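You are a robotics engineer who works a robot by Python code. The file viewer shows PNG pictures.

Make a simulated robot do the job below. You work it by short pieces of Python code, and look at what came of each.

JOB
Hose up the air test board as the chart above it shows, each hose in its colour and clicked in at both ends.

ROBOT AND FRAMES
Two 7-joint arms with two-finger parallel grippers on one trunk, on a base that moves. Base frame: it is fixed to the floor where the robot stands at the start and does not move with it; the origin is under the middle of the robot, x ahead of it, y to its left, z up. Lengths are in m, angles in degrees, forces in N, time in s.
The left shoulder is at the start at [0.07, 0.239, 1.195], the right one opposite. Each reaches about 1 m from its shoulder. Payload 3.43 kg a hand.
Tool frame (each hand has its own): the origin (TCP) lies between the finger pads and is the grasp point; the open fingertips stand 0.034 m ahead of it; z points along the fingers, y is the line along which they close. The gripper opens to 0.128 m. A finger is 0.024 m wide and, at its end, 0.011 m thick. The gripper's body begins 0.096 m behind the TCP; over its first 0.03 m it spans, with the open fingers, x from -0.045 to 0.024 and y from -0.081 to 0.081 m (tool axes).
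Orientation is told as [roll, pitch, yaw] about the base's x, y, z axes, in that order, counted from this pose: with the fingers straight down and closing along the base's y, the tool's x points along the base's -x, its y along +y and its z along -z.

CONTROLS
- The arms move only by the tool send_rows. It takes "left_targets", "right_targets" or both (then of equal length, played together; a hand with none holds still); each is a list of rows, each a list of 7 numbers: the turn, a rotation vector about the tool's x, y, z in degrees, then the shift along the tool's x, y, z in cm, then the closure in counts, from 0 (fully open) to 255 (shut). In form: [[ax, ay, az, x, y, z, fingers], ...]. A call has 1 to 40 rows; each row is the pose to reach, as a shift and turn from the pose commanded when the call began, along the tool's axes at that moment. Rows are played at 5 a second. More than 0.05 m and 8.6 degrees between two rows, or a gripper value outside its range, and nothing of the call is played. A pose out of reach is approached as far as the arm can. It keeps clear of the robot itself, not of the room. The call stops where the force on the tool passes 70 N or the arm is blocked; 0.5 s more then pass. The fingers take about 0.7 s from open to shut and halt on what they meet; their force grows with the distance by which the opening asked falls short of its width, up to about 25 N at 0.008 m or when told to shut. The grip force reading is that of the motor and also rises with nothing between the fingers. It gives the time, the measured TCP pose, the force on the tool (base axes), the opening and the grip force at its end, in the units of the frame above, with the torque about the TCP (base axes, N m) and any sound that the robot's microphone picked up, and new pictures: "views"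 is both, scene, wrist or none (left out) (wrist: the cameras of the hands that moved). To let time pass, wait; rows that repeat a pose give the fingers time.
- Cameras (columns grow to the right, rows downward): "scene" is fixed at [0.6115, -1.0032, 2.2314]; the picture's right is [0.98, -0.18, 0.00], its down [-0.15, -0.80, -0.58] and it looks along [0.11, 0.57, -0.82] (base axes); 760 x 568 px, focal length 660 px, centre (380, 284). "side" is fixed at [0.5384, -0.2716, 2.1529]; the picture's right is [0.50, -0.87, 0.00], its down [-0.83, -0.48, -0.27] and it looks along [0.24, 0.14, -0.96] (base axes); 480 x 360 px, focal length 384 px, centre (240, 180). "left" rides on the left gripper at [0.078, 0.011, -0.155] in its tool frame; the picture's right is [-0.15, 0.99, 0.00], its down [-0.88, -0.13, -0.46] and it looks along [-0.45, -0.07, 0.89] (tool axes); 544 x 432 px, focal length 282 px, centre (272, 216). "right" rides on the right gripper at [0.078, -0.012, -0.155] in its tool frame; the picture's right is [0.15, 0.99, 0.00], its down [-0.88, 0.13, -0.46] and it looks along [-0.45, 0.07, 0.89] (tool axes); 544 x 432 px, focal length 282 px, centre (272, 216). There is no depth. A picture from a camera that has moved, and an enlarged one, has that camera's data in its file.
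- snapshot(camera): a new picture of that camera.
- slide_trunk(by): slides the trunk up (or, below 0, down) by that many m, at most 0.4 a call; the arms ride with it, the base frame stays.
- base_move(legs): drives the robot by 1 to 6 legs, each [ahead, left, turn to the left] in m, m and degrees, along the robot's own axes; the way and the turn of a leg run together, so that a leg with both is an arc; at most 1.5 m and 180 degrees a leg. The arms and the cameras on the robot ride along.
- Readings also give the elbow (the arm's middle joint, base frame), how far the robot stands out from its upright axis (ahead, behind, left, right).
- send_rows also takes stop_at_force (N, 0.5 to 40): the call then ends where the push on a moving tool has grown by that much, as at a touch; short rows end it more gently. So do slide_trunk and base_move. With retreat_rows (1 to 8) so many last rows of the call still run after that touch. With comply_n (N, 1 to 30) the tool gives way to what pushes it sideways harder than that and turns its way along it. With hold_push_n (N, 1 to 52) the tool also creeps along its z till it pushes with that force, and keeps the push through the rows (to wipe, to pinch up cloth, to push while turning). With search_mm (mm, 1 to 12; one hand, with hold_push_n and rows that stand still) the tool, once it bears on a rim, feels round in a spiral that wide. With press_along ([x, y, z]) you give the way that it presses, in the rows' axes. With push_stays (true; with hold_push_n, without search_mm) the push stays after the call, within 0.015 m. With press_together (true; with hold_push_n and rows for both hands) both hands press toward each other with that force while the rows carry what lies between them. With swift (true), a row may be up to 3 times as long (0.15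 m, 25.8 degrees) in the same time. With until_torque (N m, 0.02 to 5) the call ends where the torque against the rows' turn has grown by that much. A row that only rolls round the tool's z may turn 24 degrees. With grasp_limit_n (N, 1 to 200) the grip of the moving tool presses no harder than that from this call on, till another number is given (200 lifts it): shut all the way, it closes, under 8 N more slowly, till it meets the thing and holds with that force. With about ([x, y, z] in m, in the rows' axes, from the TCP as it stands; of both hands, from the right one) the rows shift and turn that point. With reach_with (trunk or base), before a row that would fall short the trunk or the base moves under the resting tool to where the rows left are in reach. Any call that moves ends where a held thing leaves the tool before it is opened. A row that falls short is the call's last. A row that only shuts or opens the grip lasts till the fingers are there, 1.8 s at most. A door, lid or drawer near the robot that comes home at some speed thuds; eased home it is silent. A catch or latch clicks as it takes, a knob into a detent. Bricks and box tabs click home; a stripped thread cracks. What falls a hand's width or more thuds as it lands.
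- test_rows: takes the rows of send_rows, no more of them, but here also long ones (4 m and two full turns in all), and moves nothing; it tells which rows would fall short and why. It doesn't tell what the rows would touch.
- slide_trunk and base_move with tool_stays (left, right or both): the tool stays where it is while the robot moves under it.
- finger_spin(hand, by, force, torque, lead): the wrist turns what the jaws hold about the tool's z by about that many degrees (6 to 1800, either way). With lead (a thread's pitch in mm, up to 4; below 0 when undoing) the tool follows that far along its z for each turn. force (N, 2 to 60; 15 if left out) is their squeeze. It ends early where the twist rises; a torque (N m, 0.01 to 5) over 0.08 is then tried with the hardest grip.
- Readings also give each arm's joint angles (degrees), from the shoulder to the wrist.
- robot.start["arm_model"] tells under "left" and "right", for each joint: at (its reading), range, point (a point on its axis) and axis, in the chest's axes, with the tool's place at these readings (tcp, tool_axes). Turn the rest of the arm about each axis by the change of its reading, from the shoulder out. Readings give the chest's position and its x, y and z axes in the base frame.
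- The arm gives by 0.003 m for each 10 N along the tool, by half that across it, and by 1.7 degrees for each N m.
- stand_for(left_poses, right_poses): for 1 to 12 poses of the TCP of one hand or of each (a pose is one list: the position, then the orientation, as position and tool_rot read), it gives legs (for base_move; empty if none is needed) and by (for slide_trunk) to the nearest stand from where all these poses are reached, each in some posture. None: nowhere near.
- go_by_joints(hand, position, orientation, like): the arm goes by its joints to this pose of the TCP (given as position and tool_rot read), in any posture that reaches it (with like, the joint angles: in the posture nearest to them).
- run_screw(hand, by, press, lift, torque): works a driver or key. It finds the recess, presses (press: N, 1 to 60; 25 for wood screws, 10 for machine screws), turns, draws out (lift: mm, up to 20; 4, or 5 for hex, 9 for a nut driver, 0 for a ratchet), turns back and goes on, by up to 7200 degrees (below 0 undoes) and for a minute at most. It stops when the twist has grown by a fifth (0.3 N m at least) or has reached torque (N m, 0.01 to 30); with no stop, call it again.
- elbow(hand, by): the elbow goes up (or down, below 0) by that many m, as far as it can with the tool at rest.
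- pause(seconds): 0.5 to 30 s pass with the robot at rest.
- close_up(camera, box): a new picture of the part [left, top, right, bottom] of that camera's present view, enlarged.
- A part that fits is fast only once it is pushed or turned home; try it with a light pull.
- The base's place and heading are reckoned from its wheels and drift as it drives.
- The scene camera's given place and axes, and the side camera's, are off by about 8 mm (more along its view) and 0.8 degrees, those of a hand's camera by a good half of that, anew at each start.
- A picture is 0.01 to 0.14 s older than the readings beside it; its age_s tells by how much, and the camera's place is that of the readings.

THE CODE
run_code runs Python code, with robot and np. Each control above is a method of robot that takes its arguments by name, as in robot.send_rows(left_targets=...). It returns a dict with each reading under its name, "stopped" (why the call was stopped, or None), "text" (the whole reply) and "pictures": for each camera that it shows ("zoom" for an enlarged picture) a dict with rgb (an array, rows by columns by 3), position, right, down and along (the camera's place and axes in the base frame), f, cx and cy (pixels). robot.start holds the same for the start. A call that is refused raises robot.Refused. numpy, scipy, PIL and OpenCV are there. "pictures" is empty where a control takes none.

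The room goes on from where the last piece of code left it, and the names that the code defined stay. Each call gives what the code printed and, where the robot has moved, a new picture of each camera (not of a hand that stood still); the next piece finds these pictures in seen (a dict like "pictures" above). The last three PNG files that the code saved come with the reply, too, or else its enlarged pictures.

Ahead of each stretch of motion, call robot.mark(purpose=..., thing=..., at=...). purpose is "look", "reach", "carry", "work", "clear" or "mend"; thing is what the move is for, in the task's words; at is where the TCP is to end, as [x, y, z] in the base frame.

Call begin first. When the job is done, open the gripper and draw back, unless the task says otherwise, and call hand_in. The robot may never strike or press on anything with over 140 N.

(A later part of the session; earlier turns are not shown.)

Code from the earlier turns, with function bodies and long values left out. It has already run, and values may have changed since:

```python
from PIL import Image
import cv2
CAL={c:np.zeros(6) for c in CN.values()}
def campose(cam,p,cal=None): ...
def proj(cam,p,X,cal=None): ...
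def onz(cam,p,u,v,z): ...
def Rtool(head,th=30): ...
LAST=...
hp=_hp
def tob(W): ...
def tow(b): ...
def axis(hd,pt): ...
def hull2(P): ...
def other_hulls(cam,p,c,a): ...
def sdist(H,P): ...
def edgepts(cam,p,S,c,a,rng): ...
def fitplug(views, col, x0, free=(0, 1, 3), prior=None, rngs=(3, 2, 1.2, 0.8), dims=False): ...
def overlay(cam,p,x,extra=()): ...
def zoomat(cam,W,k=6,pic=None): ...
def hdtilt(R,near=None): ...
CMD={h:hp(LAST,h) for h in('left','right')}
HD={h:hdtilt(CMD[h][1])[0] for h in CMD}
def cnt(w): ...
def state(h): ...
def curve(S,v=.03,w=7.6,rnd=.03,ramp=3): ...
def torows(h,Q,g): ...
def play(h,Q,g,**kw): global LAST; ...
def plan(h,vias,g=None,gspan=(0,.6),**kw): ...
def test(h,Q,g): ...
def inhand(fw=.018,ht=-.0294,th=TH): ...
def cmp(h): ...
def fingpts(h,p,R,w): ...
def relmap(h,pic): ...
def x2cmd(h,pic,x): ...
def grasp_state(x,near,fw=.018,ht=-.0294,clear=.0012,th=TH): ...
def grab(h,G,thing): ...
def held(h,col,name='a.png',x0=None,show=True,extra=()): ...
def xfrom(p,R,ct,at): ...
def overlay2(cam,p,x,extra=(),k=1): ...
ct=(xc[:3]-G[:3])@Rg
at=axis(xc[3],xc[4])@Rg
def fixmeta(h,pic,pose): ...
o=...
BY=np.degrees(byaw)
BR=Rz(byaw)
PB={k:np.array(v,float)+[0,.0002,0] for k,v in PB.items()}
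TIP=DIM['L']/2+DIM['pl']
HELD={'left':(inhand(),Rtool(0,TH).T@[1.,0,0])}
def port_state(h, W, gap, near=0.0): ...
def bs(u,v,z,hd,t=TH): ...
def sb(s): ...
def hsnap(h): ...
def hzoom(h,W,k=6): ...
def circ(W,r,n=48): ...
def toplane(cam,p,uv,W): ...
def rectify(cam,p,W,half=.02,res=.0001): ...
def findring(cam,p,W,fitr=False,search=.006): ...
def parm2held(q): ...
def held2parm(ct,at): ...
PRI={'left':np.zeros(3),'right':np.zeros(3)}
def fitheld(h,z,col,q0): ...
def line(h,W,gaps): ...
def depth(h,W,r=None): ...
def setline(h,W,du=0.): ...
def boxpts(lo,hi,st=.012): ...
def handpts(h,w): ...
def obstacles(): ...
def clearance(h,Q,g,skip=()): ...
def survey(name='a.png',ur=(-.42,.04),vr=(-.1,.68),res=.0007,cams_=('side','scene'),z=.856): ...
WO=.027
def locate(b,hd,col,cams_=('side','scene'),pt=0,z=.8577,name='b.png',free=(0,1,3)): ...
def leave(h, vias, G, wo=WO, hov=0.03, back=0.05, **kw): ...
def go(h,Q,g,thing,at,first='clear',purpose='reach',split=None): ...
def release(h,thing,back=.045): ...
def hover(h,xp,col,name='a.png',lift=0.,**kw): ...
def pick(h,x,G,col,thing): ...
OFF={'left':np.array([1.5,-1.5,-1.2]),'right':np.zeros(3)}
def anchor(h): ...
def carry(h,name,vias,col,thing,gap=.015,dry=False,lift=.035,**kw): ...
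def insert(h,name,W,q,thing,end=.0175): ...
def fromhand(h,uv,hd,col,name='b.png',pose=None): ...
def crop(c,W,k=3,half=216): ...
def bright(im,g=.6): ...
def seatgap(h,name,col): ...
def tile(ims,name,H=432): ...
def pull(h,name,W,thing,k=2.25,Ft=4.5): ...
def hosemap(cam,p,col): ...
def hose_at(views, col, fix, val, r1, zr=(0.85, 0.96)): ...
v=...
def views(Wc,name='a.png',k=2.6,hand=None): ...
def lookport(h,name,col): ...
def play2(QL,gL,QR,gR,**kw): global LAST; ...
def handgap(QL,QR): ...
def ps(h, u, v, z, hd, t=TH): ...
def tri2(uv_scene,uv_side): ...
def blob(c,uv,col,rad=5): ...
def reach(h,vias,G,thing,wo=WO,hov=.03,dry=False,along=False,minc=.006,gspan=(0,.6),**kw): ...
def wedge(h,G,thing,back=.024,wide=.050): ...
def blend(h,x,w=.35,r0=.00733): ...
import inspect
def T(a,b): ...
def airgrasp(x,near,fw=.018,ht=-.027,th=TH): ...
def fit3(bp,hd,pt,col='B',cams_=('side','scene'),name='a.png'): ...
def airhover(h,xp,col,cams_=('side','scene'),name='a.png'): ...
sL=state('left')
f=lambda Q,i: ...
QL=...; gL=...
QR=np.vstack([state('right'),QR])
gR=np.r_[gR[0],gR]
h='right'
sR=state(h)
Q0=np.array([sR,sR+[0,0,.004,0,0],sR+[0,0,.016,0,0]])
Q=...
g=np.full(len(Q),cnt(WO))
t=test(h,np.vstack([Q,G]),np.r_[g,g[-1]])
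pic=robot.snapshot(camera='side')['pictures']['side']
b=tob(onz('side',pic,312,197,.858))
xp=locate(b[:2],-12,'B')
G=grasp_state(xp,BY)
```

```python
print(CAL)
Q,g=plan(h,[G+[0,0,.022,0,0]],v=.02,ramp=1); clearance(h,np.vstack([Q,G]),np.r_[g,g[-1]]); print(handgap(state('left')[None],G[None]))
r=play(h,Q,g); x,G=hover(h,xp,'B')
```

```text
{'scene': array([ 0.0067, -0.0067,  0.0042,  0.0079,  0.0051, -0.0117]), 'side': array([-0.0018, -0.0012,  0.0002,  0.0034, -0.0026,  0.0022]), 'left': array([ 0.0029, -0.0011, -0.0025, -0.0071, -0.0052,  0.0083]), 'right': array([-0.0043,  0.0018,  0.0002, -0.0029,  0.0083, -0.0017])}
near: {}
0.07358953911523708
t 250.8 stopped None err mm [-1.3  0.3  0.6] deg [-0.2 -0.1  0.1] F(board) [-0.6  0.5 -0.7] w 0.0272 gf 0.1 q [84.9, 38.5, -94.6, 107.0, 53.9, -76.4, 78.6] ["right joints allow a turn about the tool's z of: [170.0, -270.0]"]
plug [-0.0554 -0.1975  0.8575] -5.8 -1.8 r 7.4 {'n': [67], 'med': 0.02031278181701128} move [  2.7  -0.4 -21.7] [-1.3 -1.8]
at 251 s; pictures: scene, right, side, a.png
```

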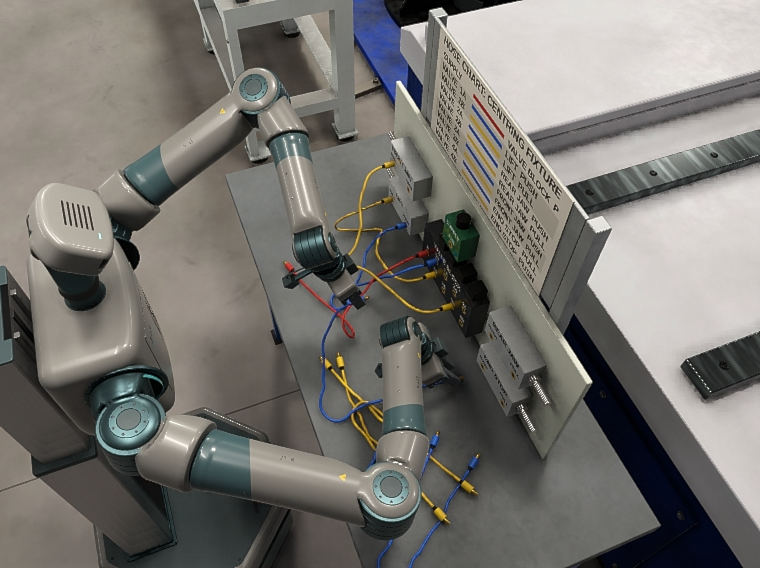

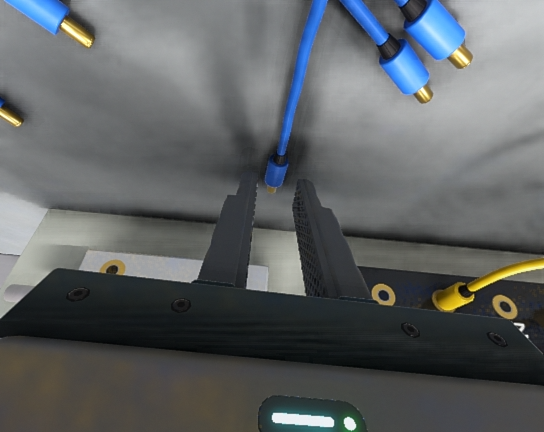

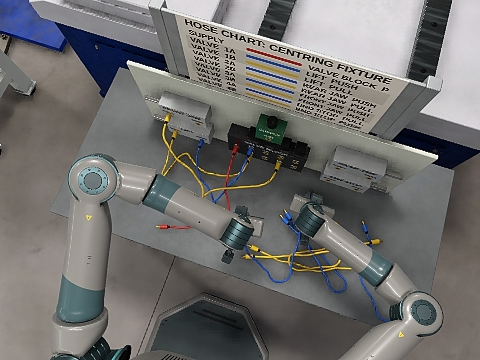

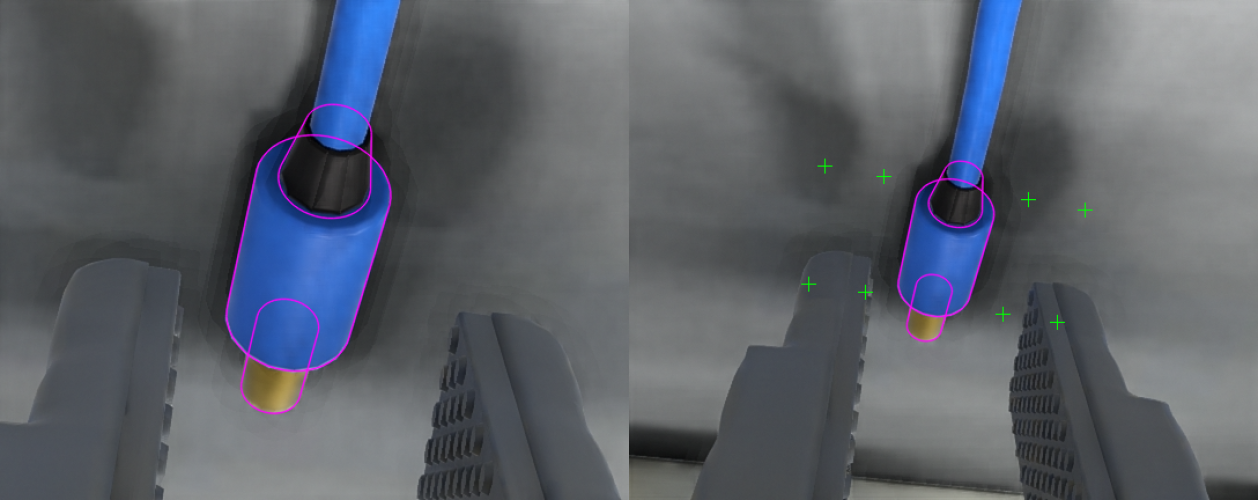

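```python
qR=pick(h,x,G,'B','blue hose, second plug (3A - FRONT JAW PUSH)')
```

```text
t 252.7 stopped None err mm [-1.6 -0.1 -0.6] deg [ 0.  -0.1 -0.2] F(board) [-0.5 -0.7  1.6] w 0.0136 gf 24.5 q [82.9, 37.6, -94.6, 104.4, 54.2, -75.9, 78.9] ["right joints allow a turn about the tool's z of: [170.0, -270.0]"]
planned [ 18.    0.  -29.4] [ 0. -0.] held [ 18.41  -0.04 -28.87] [-0.2  1.9] {'n': 49, 'med': 0.4}
at 253 s; pictures: scene, right, side, b.png
```

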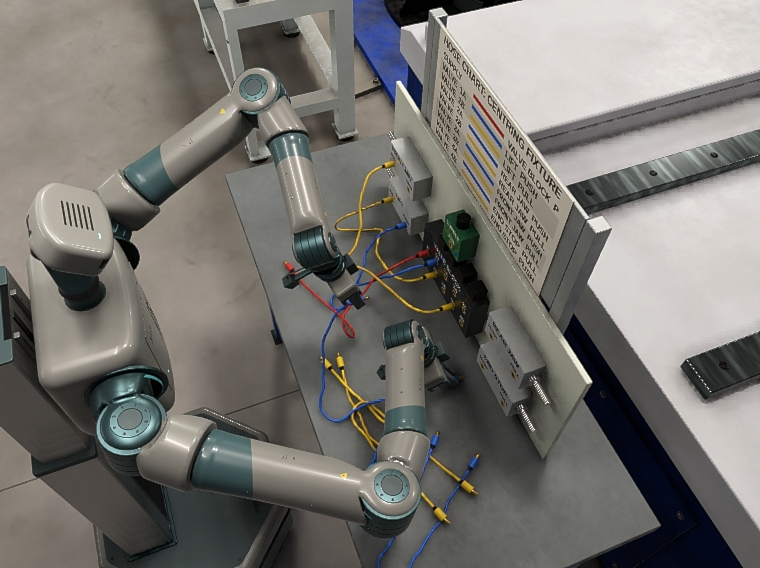

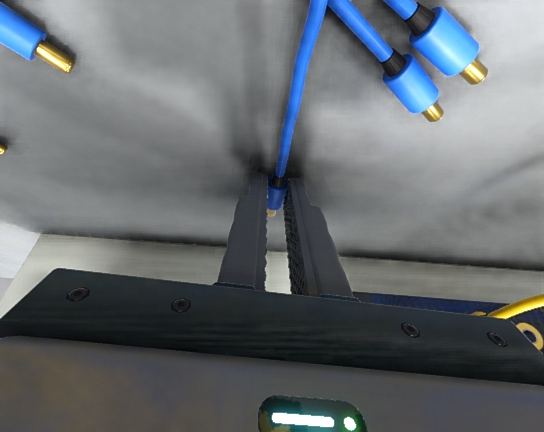

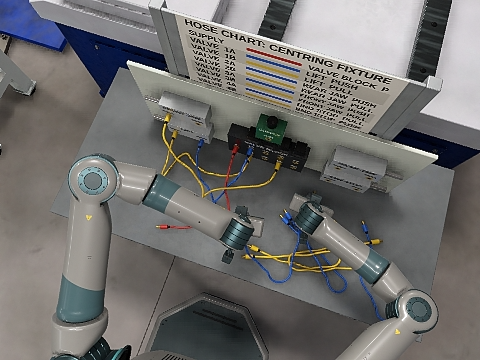

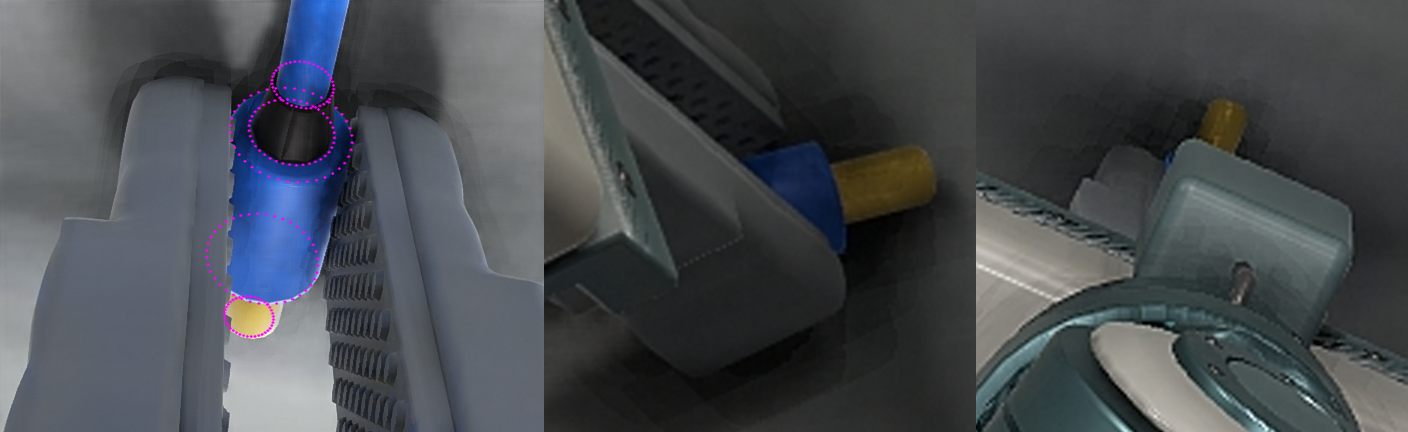

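```python
def heldcheck(h,col,name='a.png',k=5):
    p,R=CMD[h]; xx=xfrom(p,R,*HELD[h]); ims=[]
    for c in('scene','side'):
        zz=zoomat(c,xx[:3]); u=proj(c,zz,xx[:3]); im=cv2.resize(zz['rgb'].astype(np.uint8),None,fx=k,fy=k,interpolation=cv2.INTER_CUBIC); im=bright(im).copy()
        P=lambda W:tuple(int(v) for v in (proj(c,zz,W)+.5)*k-.5)
        a=axis(xx[3],xx[4]); e1=R[:,1]; e2=np.cross(a,e1)
        for s,rr in((.0125,.00733),(TIP,.0035)):
            for t in np.linspace(0,2*np.pi,40): cv2.circle(im,P(xx[:3]+a*s+rr*(np.cos(t)*e1+np.sin(t)*e2)),1,(255,0,255),-1)
        for sy in(1,-1):
            for y in(.0075,.0175):
                pts=[p+R@[xt,sy*y,zt] for xt,zt in((-.012,.0),(-.012,.034),(.012,.034),(.012,0))]
                for A,B in zip(pts[:-1],pts[1:]): cv2.line(im,P(A),P(B),(0,255,0),1)
        u=(u*k).astype(int); ims.append(np.pad(im,((350,350),(350,350),(0,0)))[u[1]:u[1]+700,u[0]:u[0]+700])
    tile(ims,name,700)
heldcheck('right','B'); heldcheck('left','B','b.png')
```

```text
at 253 s; pictures: a.png, b.png
```

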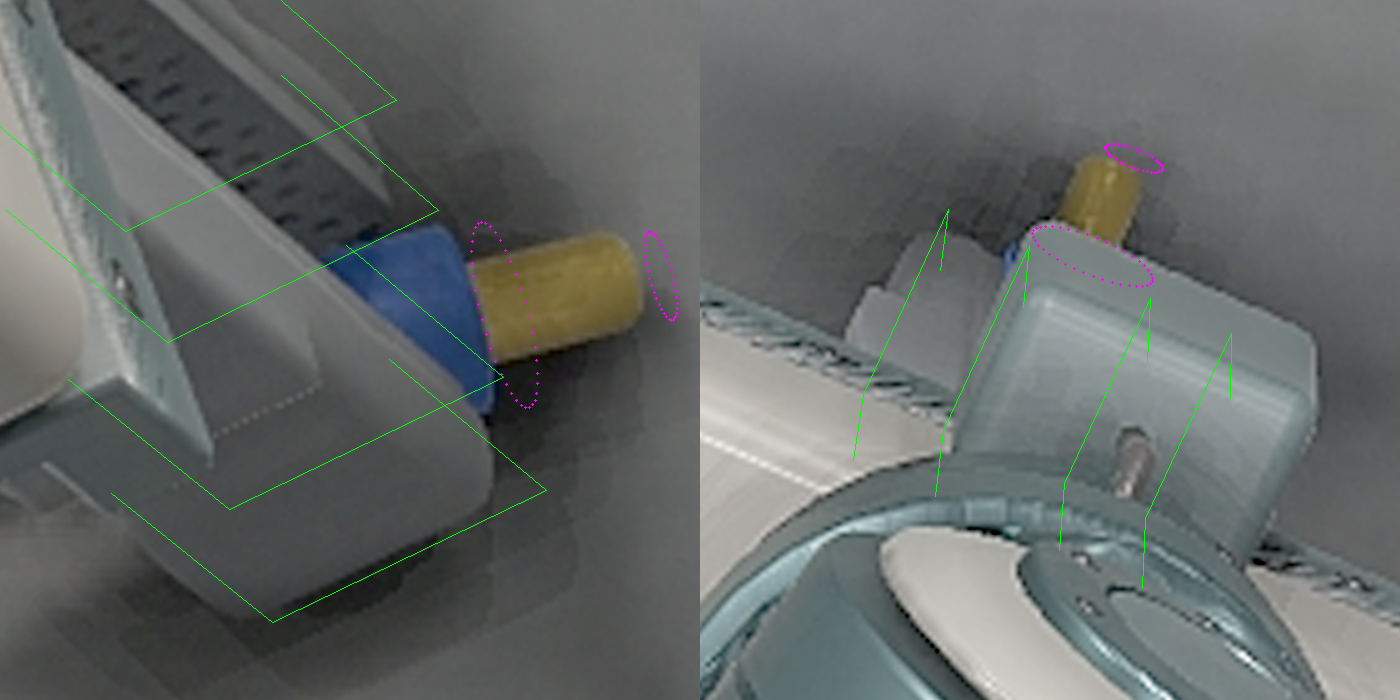

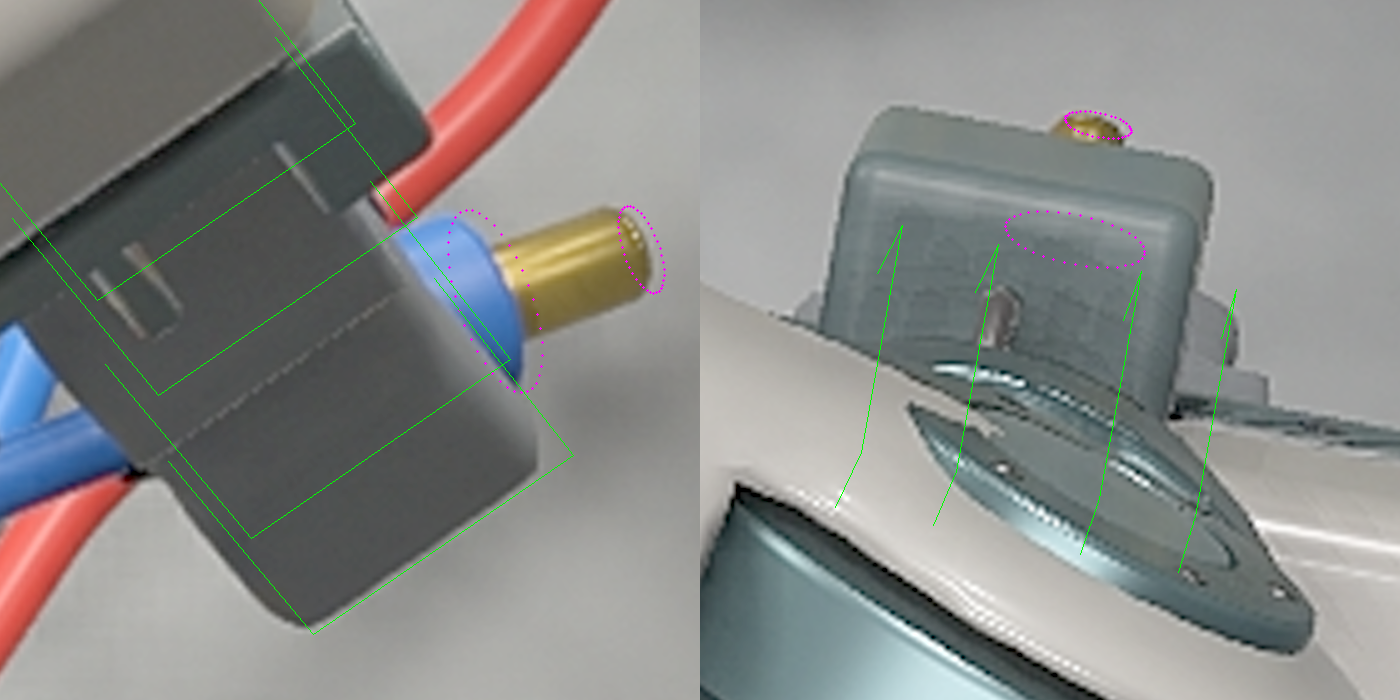

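```python
def carryplan(h,name,vias,gap=.015,lift=.035,**kw):
    S=port_state(h,tow(PB[name]+OFF[h]*1e-3),gap); st=state(h)
    Q,g=plan(h,([st+[0,0,lift,0,0]] if lift else [])+list(vias)+[S-np.r_[BR[:,0]*.03,0,0],S],**kw)
    c=clearance(h,Q,g); assert all(v[0]>.006 for v in c.values()); return Q,g
def look(h,name,col):
    PRI[h]=OFF[h]+(CMD[h][0]-hp(LAST,h)[0])@BR*1000; return lookport(h,name,col)
anchor('left'); anchor('right')
QL,gL=carryplan('left','FPUSH',[ps('left',-.20,.04,1.10,6,24),ps('left',-.15,.17,1.12,3,28)],lift=0,v=.021)
QR,gR=carryplan('right','3A',[ps('right',-.09,-.17,1.03,-3,30),ps('right',-.10,-.08,1.04,0,30)],v=.021)
print(len(QL),len(QR),handgap(QL,QR))
robot.mark(purpose='carry',thing='blue hose to 3A and FRONT JAW PUSH',at=QL[-1,:3].tolist())
r=play2(QL,gL,QR,gR); W,q,z=look('left','FPUSH','B')
```

```text
near: {'cyl11.0': (0.0294, 21)}
near: {}
22 20 0.07218478612403571
22 every row is in reach
left err [-0.4  1.7 -1.8] F [0.4, 0.1, 0.2] w 0.0136 q [115.0, 40.3, -111.0, 103.3, 81.0, -67.8, 65.4]
right err [ 1.6 -1.3  0.7] F [0.6, 1.0, 0.0] w 0.0136 q [92.3, 21.3, -89.4, 96.4, 64.6, -84.0, 76.4]
stopped None 258.5 []
held [ 18.23   0.03 -26.69] [0.7 1. ] {'n': 49, 'med': 0.38}
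ports [('AIR', 121), ('2A', 122), ('FPUSH', 81)]
board offset mm [ 2.06 -2.2   1.85] prior [ 2.1 -2.7  1.5] rot deg [0.05 0.33 0.04] res 1.0
at 258 s; pictures: scene, right, left, side, a.png
```

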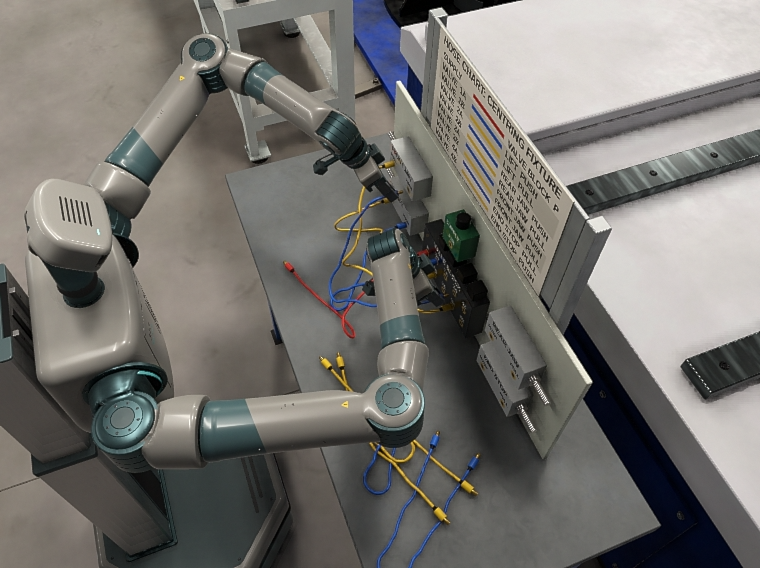

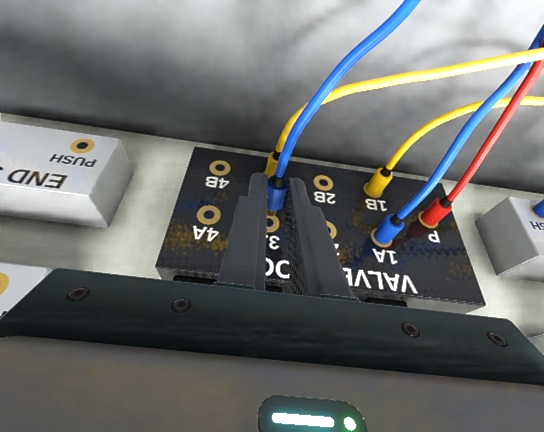

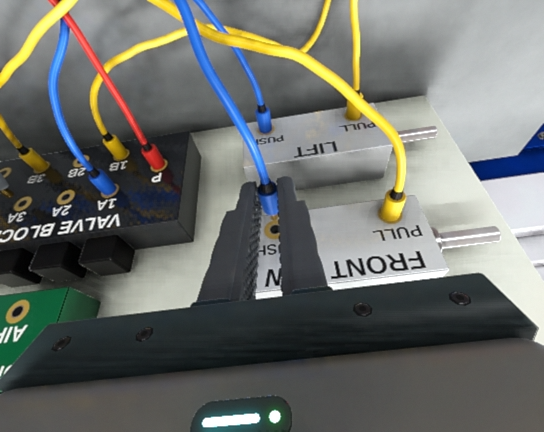

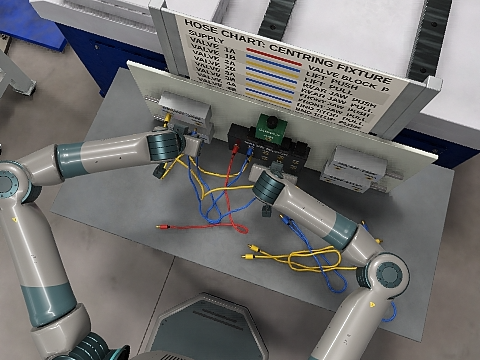

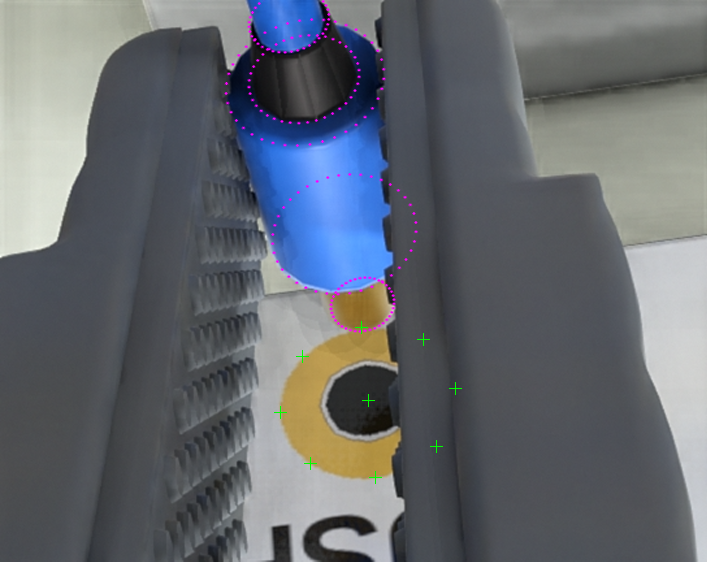

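```python
ok=insert('left','FPUSH',W,q,'blue hose into FRONT JAW PUSH',end=.0168); print(ok)
W,q,z=look('right','3A','B')
```

```text
t 261.2 stopped None err mm [-5.   0.9 -0.1] deg [-0.   0.7  0.1] F(board) [-13.    2.8   0.3] w 0.0136 gf 25.2 q [113.3, 37.7, -110.0, 96.2, 82.9, -67.7, 60.7] ["left joints allow a turn about the tool's z of: [230.0, -110.0]", 'heard: snap']
tip rel. port [11.5   1.02 -0.57]
t 262.1 stopped None err mm [ 4.  -0.1 -0.8] deg [ 0.1 -0.3  0.3] F(board) [5.3 1.8 0.5] w 0.0136 gf 25.9 q [113.6, 38.4, -109.9, 98.1, 81.3, -67.4, 62.4] ["left joints allow a turn about the tool's z of: [230.0, -110.0]"]
pull 5.3 N (mean [4.33, 2.95, 1.89]), moved -1.09 mm -> HOLDS
True
held [ 18.44   0.06 -28.82] [0.2 2. ] {'n': 49, 'med': 0.27}
ports [('2B', 105), ('3A', 71), ('4A', 126), ('4B', 112), ('EPUSH', 93)]
board offset mm [-1.29  0.15  0.13] prior [-2.6 -0.  -1. ] rot deg [-0.04  0.46  0.14] res 1.9
at 262 s; pictures: scene, left, side, b.png, a.png
```

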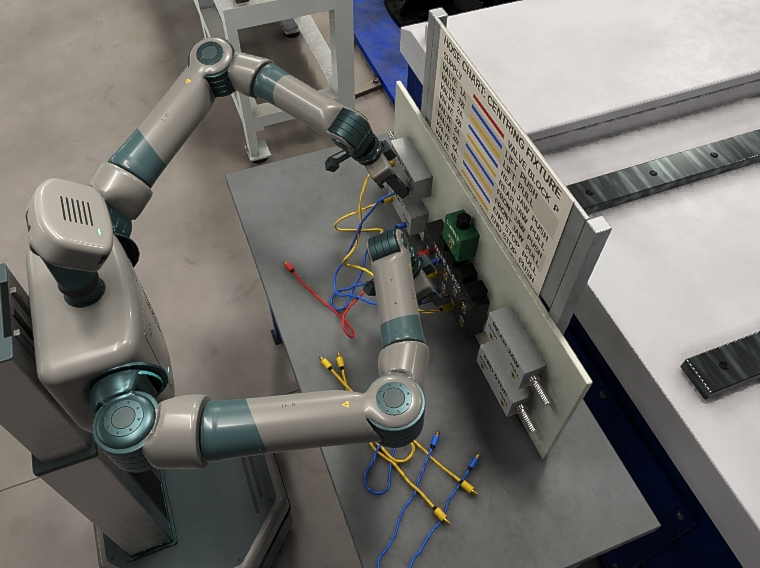

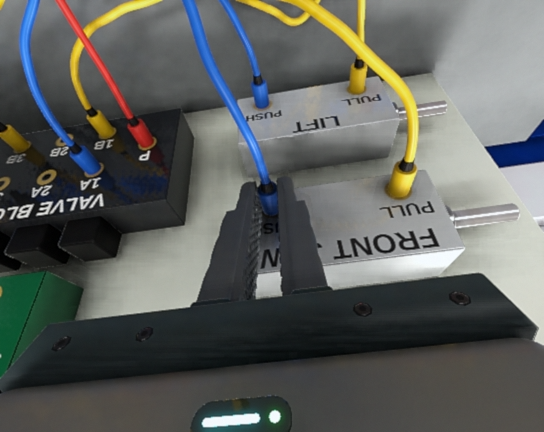

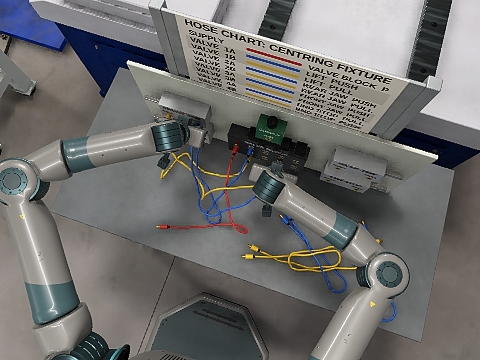

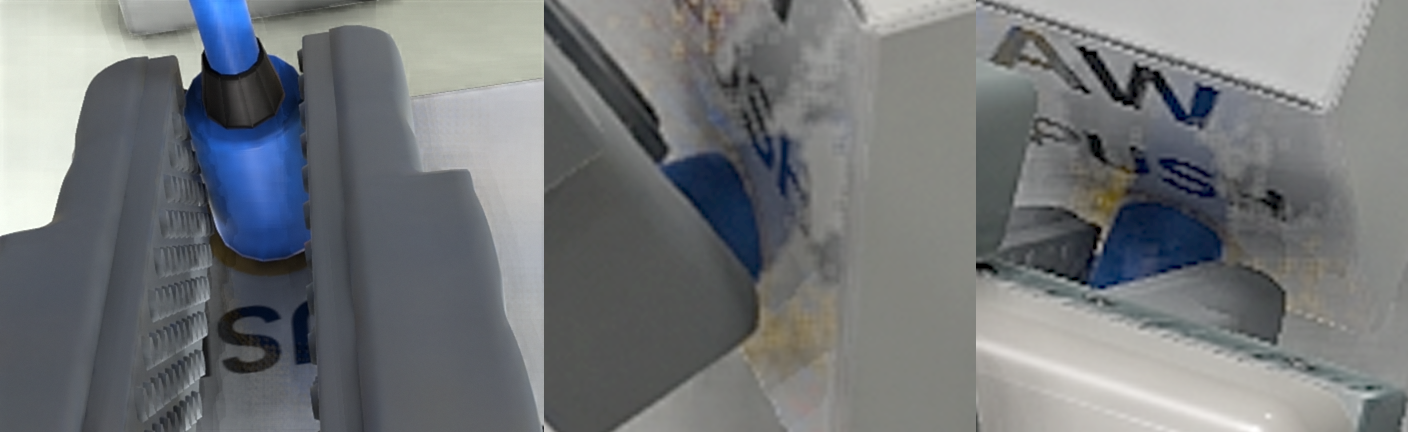

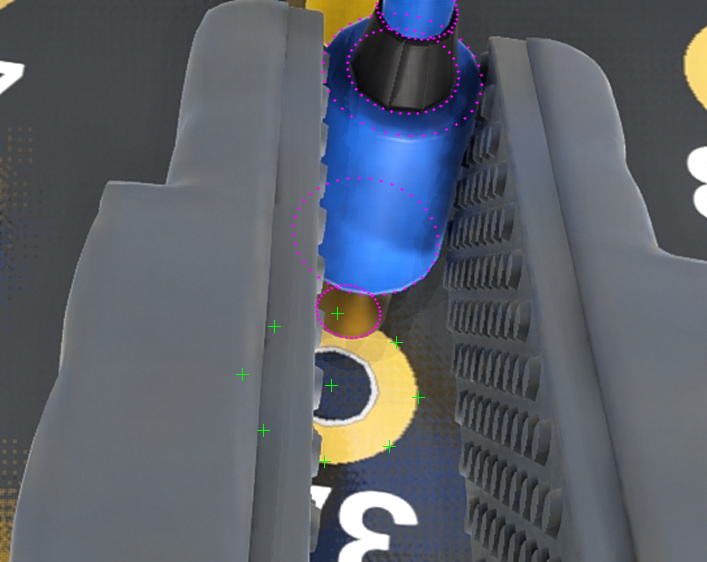

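```python
ok=insert('right','3A',W,q,'blue hose into VALVE 3A',end=.017); print(ok)
```

```text
t 264.5 stopped stopped in row 9 (right hand): the force on the tool changed by as much as was asked; the commanded pose now lies on the row's line, as far along as the tool got err mm [-15.1   2.    0. ] deg [-0.2  1.  -0. ] F(board) [-2.7 -0.2 -0.1] w 0.0136 gf 25.1 q [91.9, 19.9, -88.7, 91.6, 66.0, -83.6, 72.9] ["right joints allow a turn about the tool's z of: [130.0, -250.0]", "stopped in row 9 (right hand): the force on the tool changed by as much as was asked; the commanded pose now lies on the row's line, as far along as the tool got"]
tip rel. port [ 1.3   2.   -0.77]
False
at 264 s; pictures: scene, right, side
```

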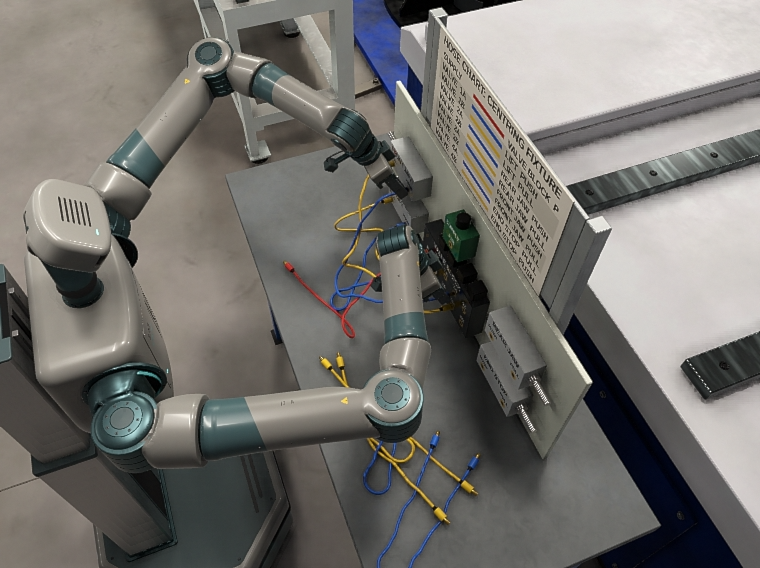

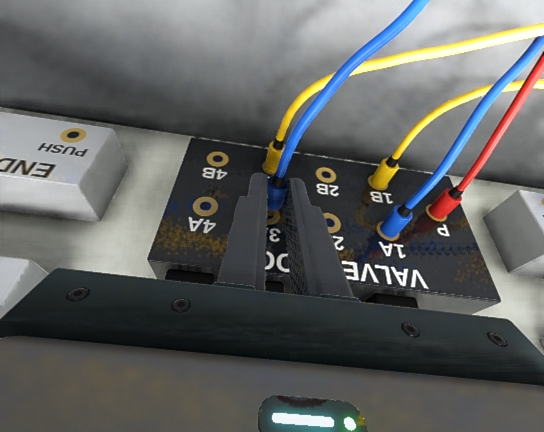

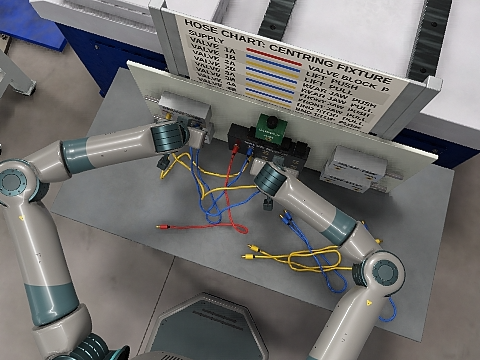

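```python
h='right'
p,R=CMD[h]; z=hzoom(h,W); q2,i=fitheld(h,z,'B',held2parm(*HELD[h])); print((q2[:3]*1000).round(2),q2[3:].round(1),i)
Image.fromarray(overlay2(h,z,xfrom(p,R,*parm2held(q2)),[W,*circ(W,.00963,8)],k=1.6)).save('a.png')
tile([bright(crop('scene',W,5)),bright(crop('side',W,5))],'b.png',600)
print(LAST['text'])
```

```text
[ 18.29  -0.01 -29.02] [-0.7  1.3] {'n': 45, 'med': 0.3}
time_s: 264.5
left_position: [0.867, 0.0843, 1.0889]
left_tool_rot: [-0.1, -29.2, 11.3]
left_contact_force: [-4.5, 0.2, 1.4]
left_moment: [0.01, 0.03, 0.01]
left_width: 0.0136
left_grip_force: 25.2
left_joint angles: [113.4, 38.4, -109.9, 98.0, 81.4, -67.4, 62.3]
left_elbow: [0.4855, 0.2704, 1.3308]
right_position: [0.9141, -0.1808, 1.0122]
right_tool_rot: [0.0, -26.9, 11.0]
right_contact_force: [-2.6, -0.7, -0.1]
right_moment: [-0.04, 0.05, -0.05]
right_width: 0.0136
right_grip_force: 25.1
right_joint angles: [91.9, 19.9, -88.7, 91.6, 66.0, -83.6, 72.9]
right_elbow: [0.7324, -0.5321, 1.2128]
right joints allow a turn about the tool's z of: [130.0, -250.0]
trunk travel left (down, up): [-0.679, 0.261]
robot x, y, heading: [0.1867, -0.2805, 11.0]
stands out: [0.763, 0.299, 0.565, 0.421]
chest position: [0.1932, -0.2781, 1.1984]
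chest axes: [[0.9811, 0.1932, -0.0036], [-0.1932, 0.9812, -0.0005], [0.0034, 0.0012, 1.0]]
stopped in row 9 (right hand): the force on the tool changed by as much as was asked; the commanded pose now lies on the row's line, as far along as the tool got
at 264 s; pictures: a.png, b.png
```

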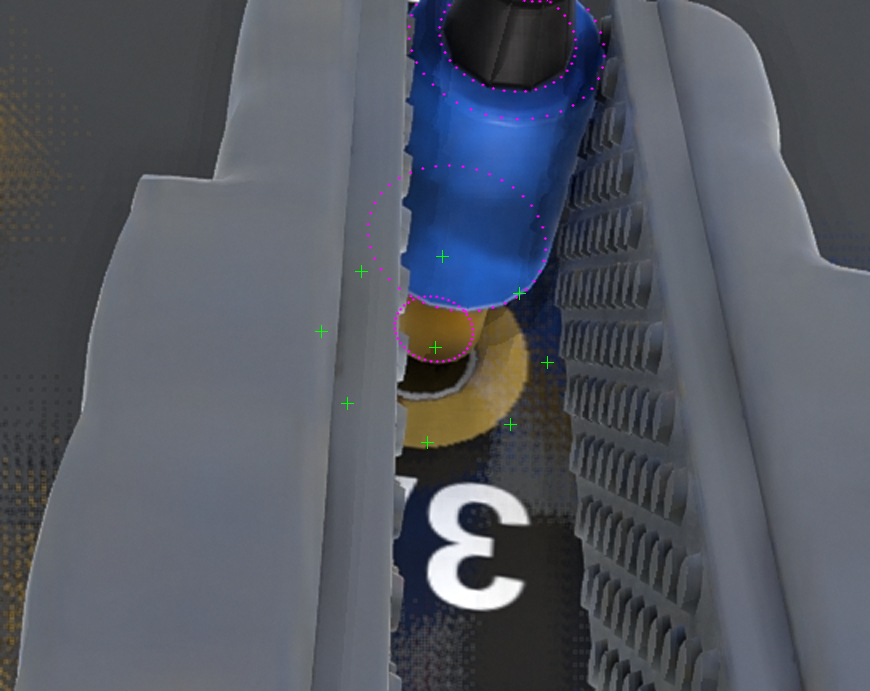

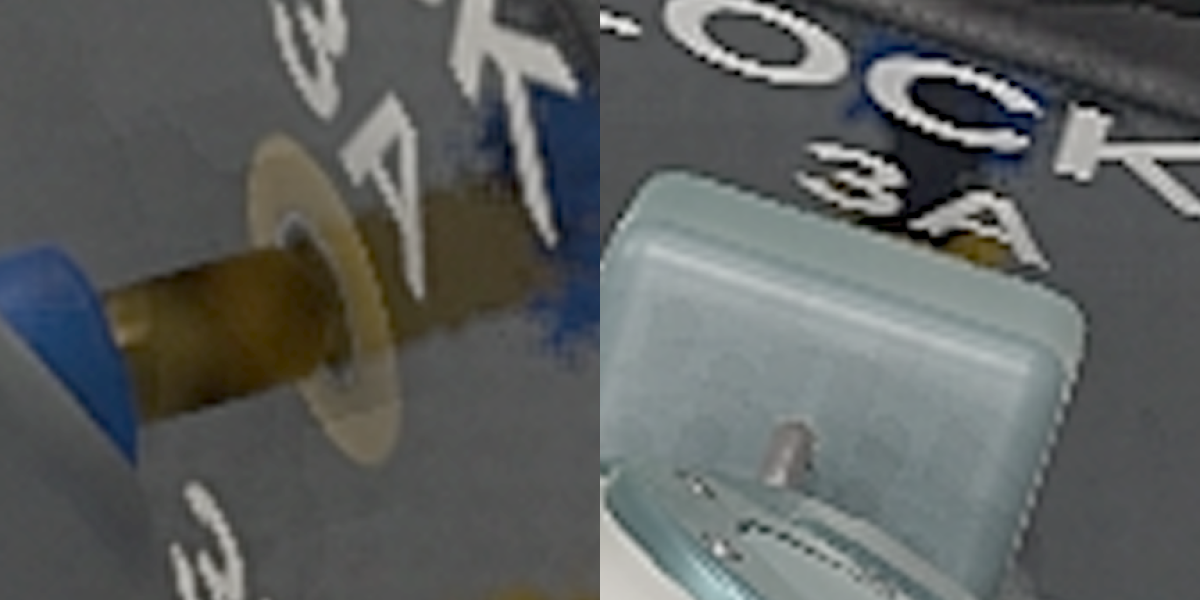

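```python
d,im=findring(h,z,W+np.array([0,0,.001])-BR[:,1]*.001); print(d['inl'],(d['W']-W)@BR*1000)
ct,at=parm2held(q2); tip=p+R@(ct+at*TIP); o=campose(h,z)[0]; v=tip-o; tp=o+v*((W-o)@BR[:,0])/(v@BR[:,0])
print('tip-W',(tip-W)@BR*1000,'tip on plane - W',(tp-W)@BR*1000,'ring - tip',(d['W']-tp)@BR*1000, 'ray',v@BR/np.linalg.norm(v))
Image.fromarray(cv2.resize(im,None,fx=2,fy=2)).save('a.png'); print(TIP, sb(state(h)))
```

```text
code29:28: RuntimeWarning: invalid value encountered in scalar divide
  ww=np.clip(g-g[j]*.5,0,None)*(np.abs(ss-ss[j])<4); E.append([*(c+d*(ww@ss/ww.sum())),w])
Traceback (most recent call last):
  File "code105", line 2, in <module>
    d,im=findring(h,z,W+np.array([0,0,.001])-BR[:,1]*.001); print(d['inl'],(d['W']-W)@BR*1000)
         ~~~~~~~~^^^^^^^^^^^^^^^^^^^^^^^^^^^^^^^^^^^^^^^^^
  File "code29", line 33, in findring
    o=least_squares(f,[*c,ro,ri],loss='cauchy',f_scale=1.2); c=o.x[:2]
ValueError: Residuals are not finite in the initial point.
at 264 s; pictures: none, as the robot has not moved
```

```python
src=inspect.getsource(findring).replace("or v.max()-v.min()<25: continue","or v.max()-v.min()<25 or g[j]<=0: continue"); exec(src)
ct,at=parm2held(q2); tip=p+R@(ct+at*TIP); o=campose(h,z)[0]; v=tip-o; tp=o+v*((W-o)@BR[:,0])/(v@BR[:,0])
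print('tip-W',(tip-W)@BR*1000,'tip on plane - W',(tp-W)@BR*1000, 'ray',v@BR/np.linalg.norm(v), TIP, sb(state(h)))
ims=[]
for n in('3A','4A','4B','2B'):
    Wn=W+BR@(PB[n]-PB['3A']); d,im=findring(h,hzoom(h,Wn),Wn,search=.004); print(n,d['inl'],((d['W']-Wn)@BR*1000).round(2)); ims.append(im)
tile(ims,'a.png',400)
```

```text
tip-W [-1.4517 -0.3809 -0.5266] tip on plane - W [ 0.     -0.2605 -1.577 ] ray [ 0.8083  0.0671 -0.5849] 0.0254 [-0.0454 -0.0497  1.0122  0.     27.9527]
3A 37 [ 0.   -1.57  0.68]
4A 126 [-0.   -1.78  0.61]
4B 133 [-0.   -1.51  0.8 ]
2B 117 [-0.   -1.53  0.88]
at 264 s; pictures: a.png
```

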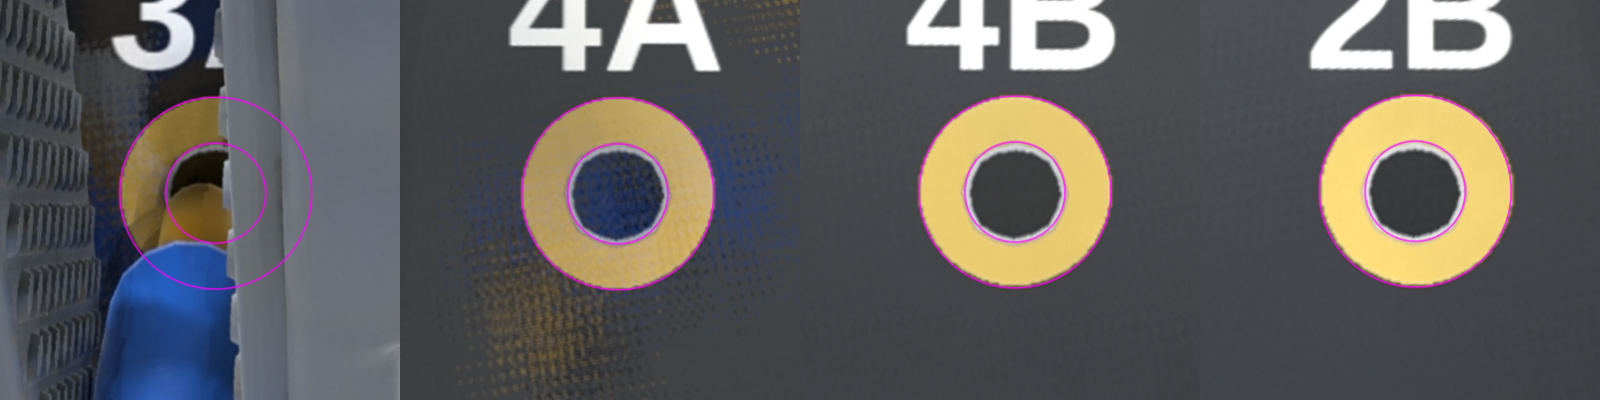

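```python
q2[3]=0; HELD[h]=parm2held(q2); pr,Rr=hp(LAST,h); t_=hdtilt(Rr,HD[h])[1]; CMD[h]=(CMD[h][0],Rtool(HD[h],t_))
p,R=CMD[h]; tip=p+R@(HELD[h][0]+HELD[h][1]*TIP); W=tip+BR@np.array([0,-.0013,.00226])
Q=np.array([port_state(h,tip,.002),port_state(h,W,.002),port_state(h,W,.002)]); Q[0,4]=(t_+Q[1,4])/2
robot.mark(purpose='mend',thing='blue hose: line the pin up with VALVE 3A',at=Q[-1,:3].tolist()); r=play(h,Q,np.full(3,255))
def relook(h,name,W,col,nb):
    p,R=CMD[h]; z=hzoom(h,W); q,i=fitheld(h,z,col,held2parm(*HELD[h])); D=[]; ims=[]
    for n in [name]+list(nb):
        Wn=W+BR@(PB[n]-PB[name]); d,im=findring(h,hzoom(h,Wn),Wn,search=.004); ims.append(im); D.append((d['W']-Wn)@BR*1000); print(n,d['inl'],D[-1].round(2))
    print('held',(q[:3]*1000).round(2),q[3:].round(1)); tile(ims,'a.png',400); return np.array(D),q
D,q=relook(h,'3A',W,'B',['4A','4B','2B'])
```

```text
t 266.0 stopped None err mm [4.5 0.5 0.6] deg [ 0.1 -0.9  0. ] F(board) [-0.6 -0.5 -1. ] w 0.0136 gf 24.8 q [91.8, 20.8, -89.1, 94.3, 63.1, -83.2, 75.0] ["right joints allow a turn about the tool's z of: [130.0, -250.0]"]
3A 53 [-0.    0.49 -2.59]
4A 105 [-0.    0.12 -2.86]
4B 76 [-0.    0.04 -4.94]
2B 88 [ 0.    1.31 -4.64]
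held [ 18.29  -0.   -29.02] [-0.7  1.3]
at 266 s; pictures: scene, side, a.png
```

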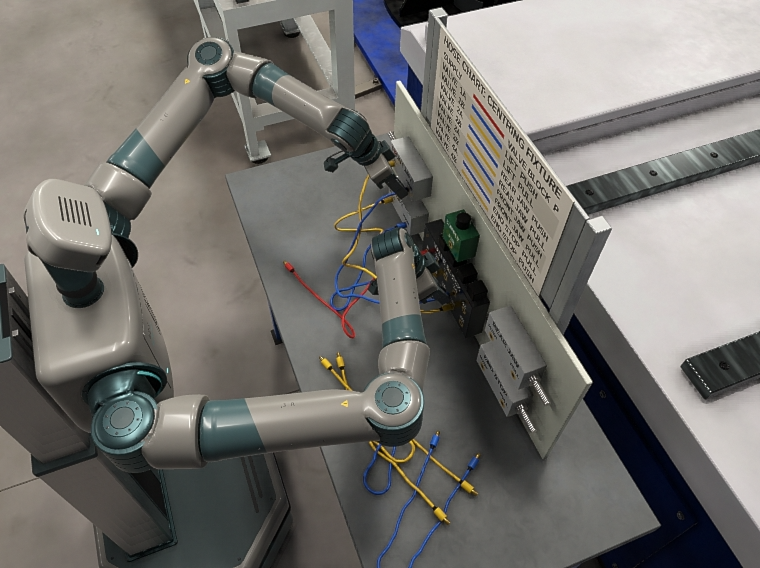

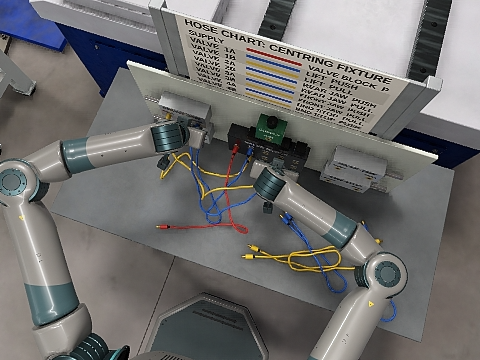

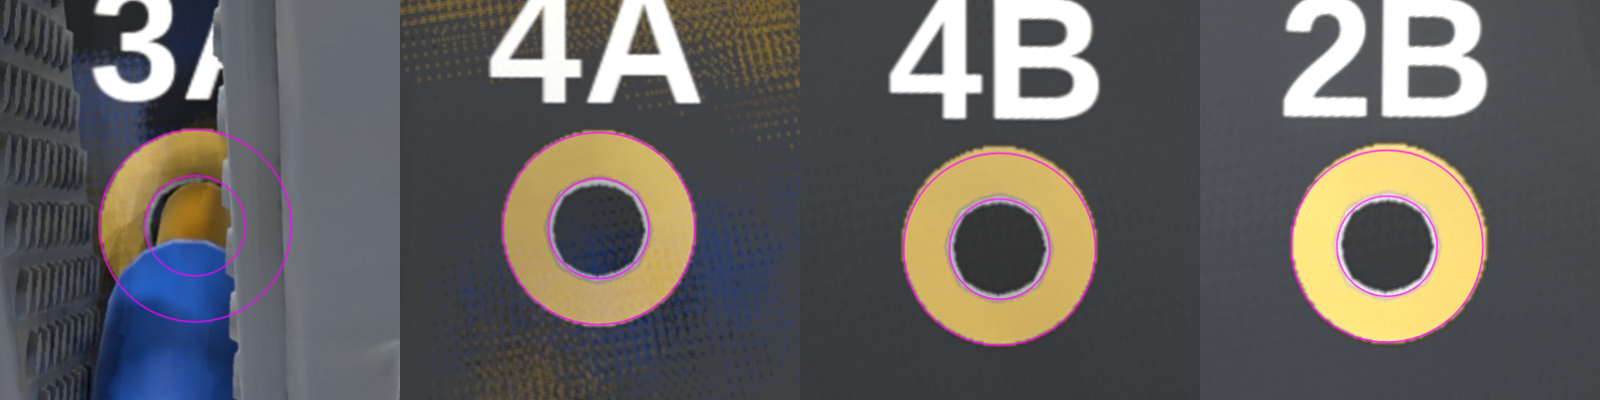

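```python
tile([bright(crop('scene',W,5)),hzoom(h,W)['rgb'].astype(np.uint8)],'b.png',600)
```

```text
at 266 s; pictures: b.png
```

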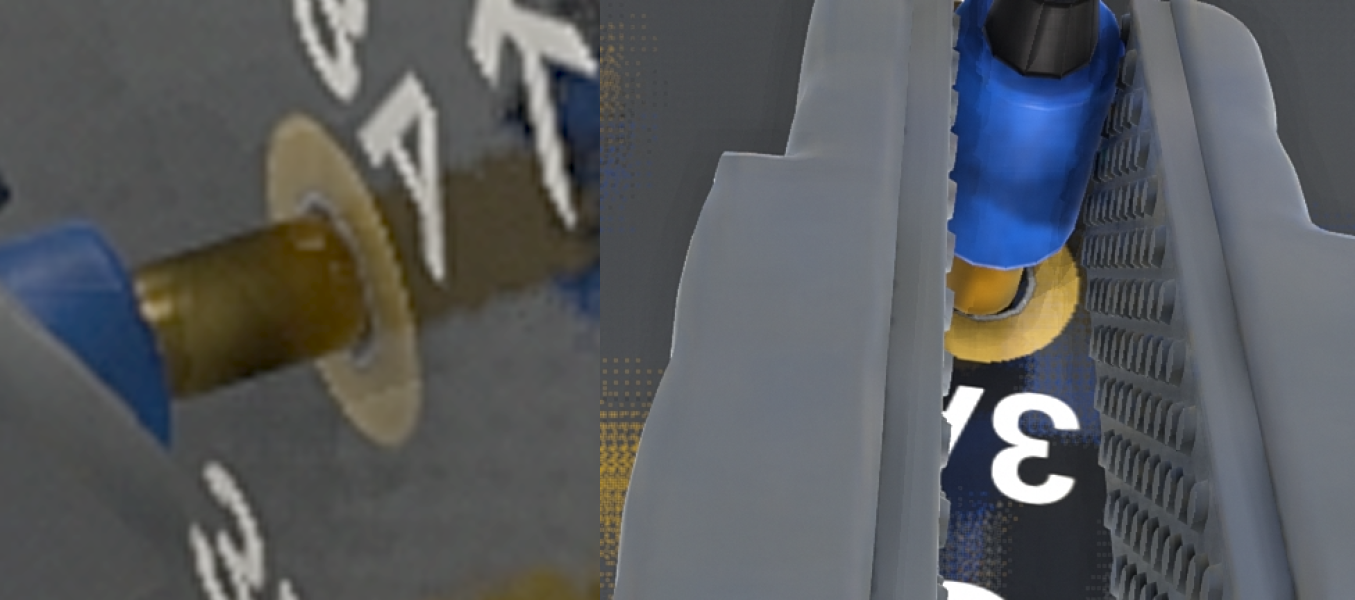

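```python
W2=W+BR@np.array([-.0015,.0005,-.0004]); du=((hp(LAST,h)[0]-CMD[h][0])@BR)[0]
Q=line(h,W2,[.0003,-.0015,-.004,-.007,-.0095,-.0115,-.0135,-.015,-.0163,-.0172,-.0172])
robot.mark(purpose='work',thing='blue hose into VALVE 3A',at=Q[-4,:3].tolist())
r=play(h,Q,np.full(len(Q),255),stop_at_force=20); print(depth(h,W2))
if 'heard' in r['text'] and not r['stopped']: ok=pull(h,'3A',W2,'blue hose in VALVE 3A')
```

```text
t 268.3 stopped None err mm [ 1.9 -0.9 -0.7] deg [-0.  -0.4 -0.1] F(board) [-8.7  0.1  0. ] w 0.0136 gf 25.5 q [91.5, 19.8, -88.7, 90.4, 63.8, -82.4, 72.3] ["right joints allow a turn about the tool's z of: [160.0, -250.0]", 'heard: snap']
[19.33 -1.05 -0.41]
t 269.2 stopped None err mm [ 7.9 -1.2 -1.1] deg [ 0.3 -0.9  0.2] F(board) [ 5.9  1.5 -3.2] w 0.0136 gf 24.8 q [91.5, 20.2, -88.7, 91.6, 62.9, -82.4, 73.1] ["right joints allow a turn about the tool's z of: [140.0, -250.0]"]
pull 5.9 N (mean [4.51, 1.6, -3.64]), moved 0.20 mm -> HOLDS
at 269 s; pictures: scene, right, side, b.png
```

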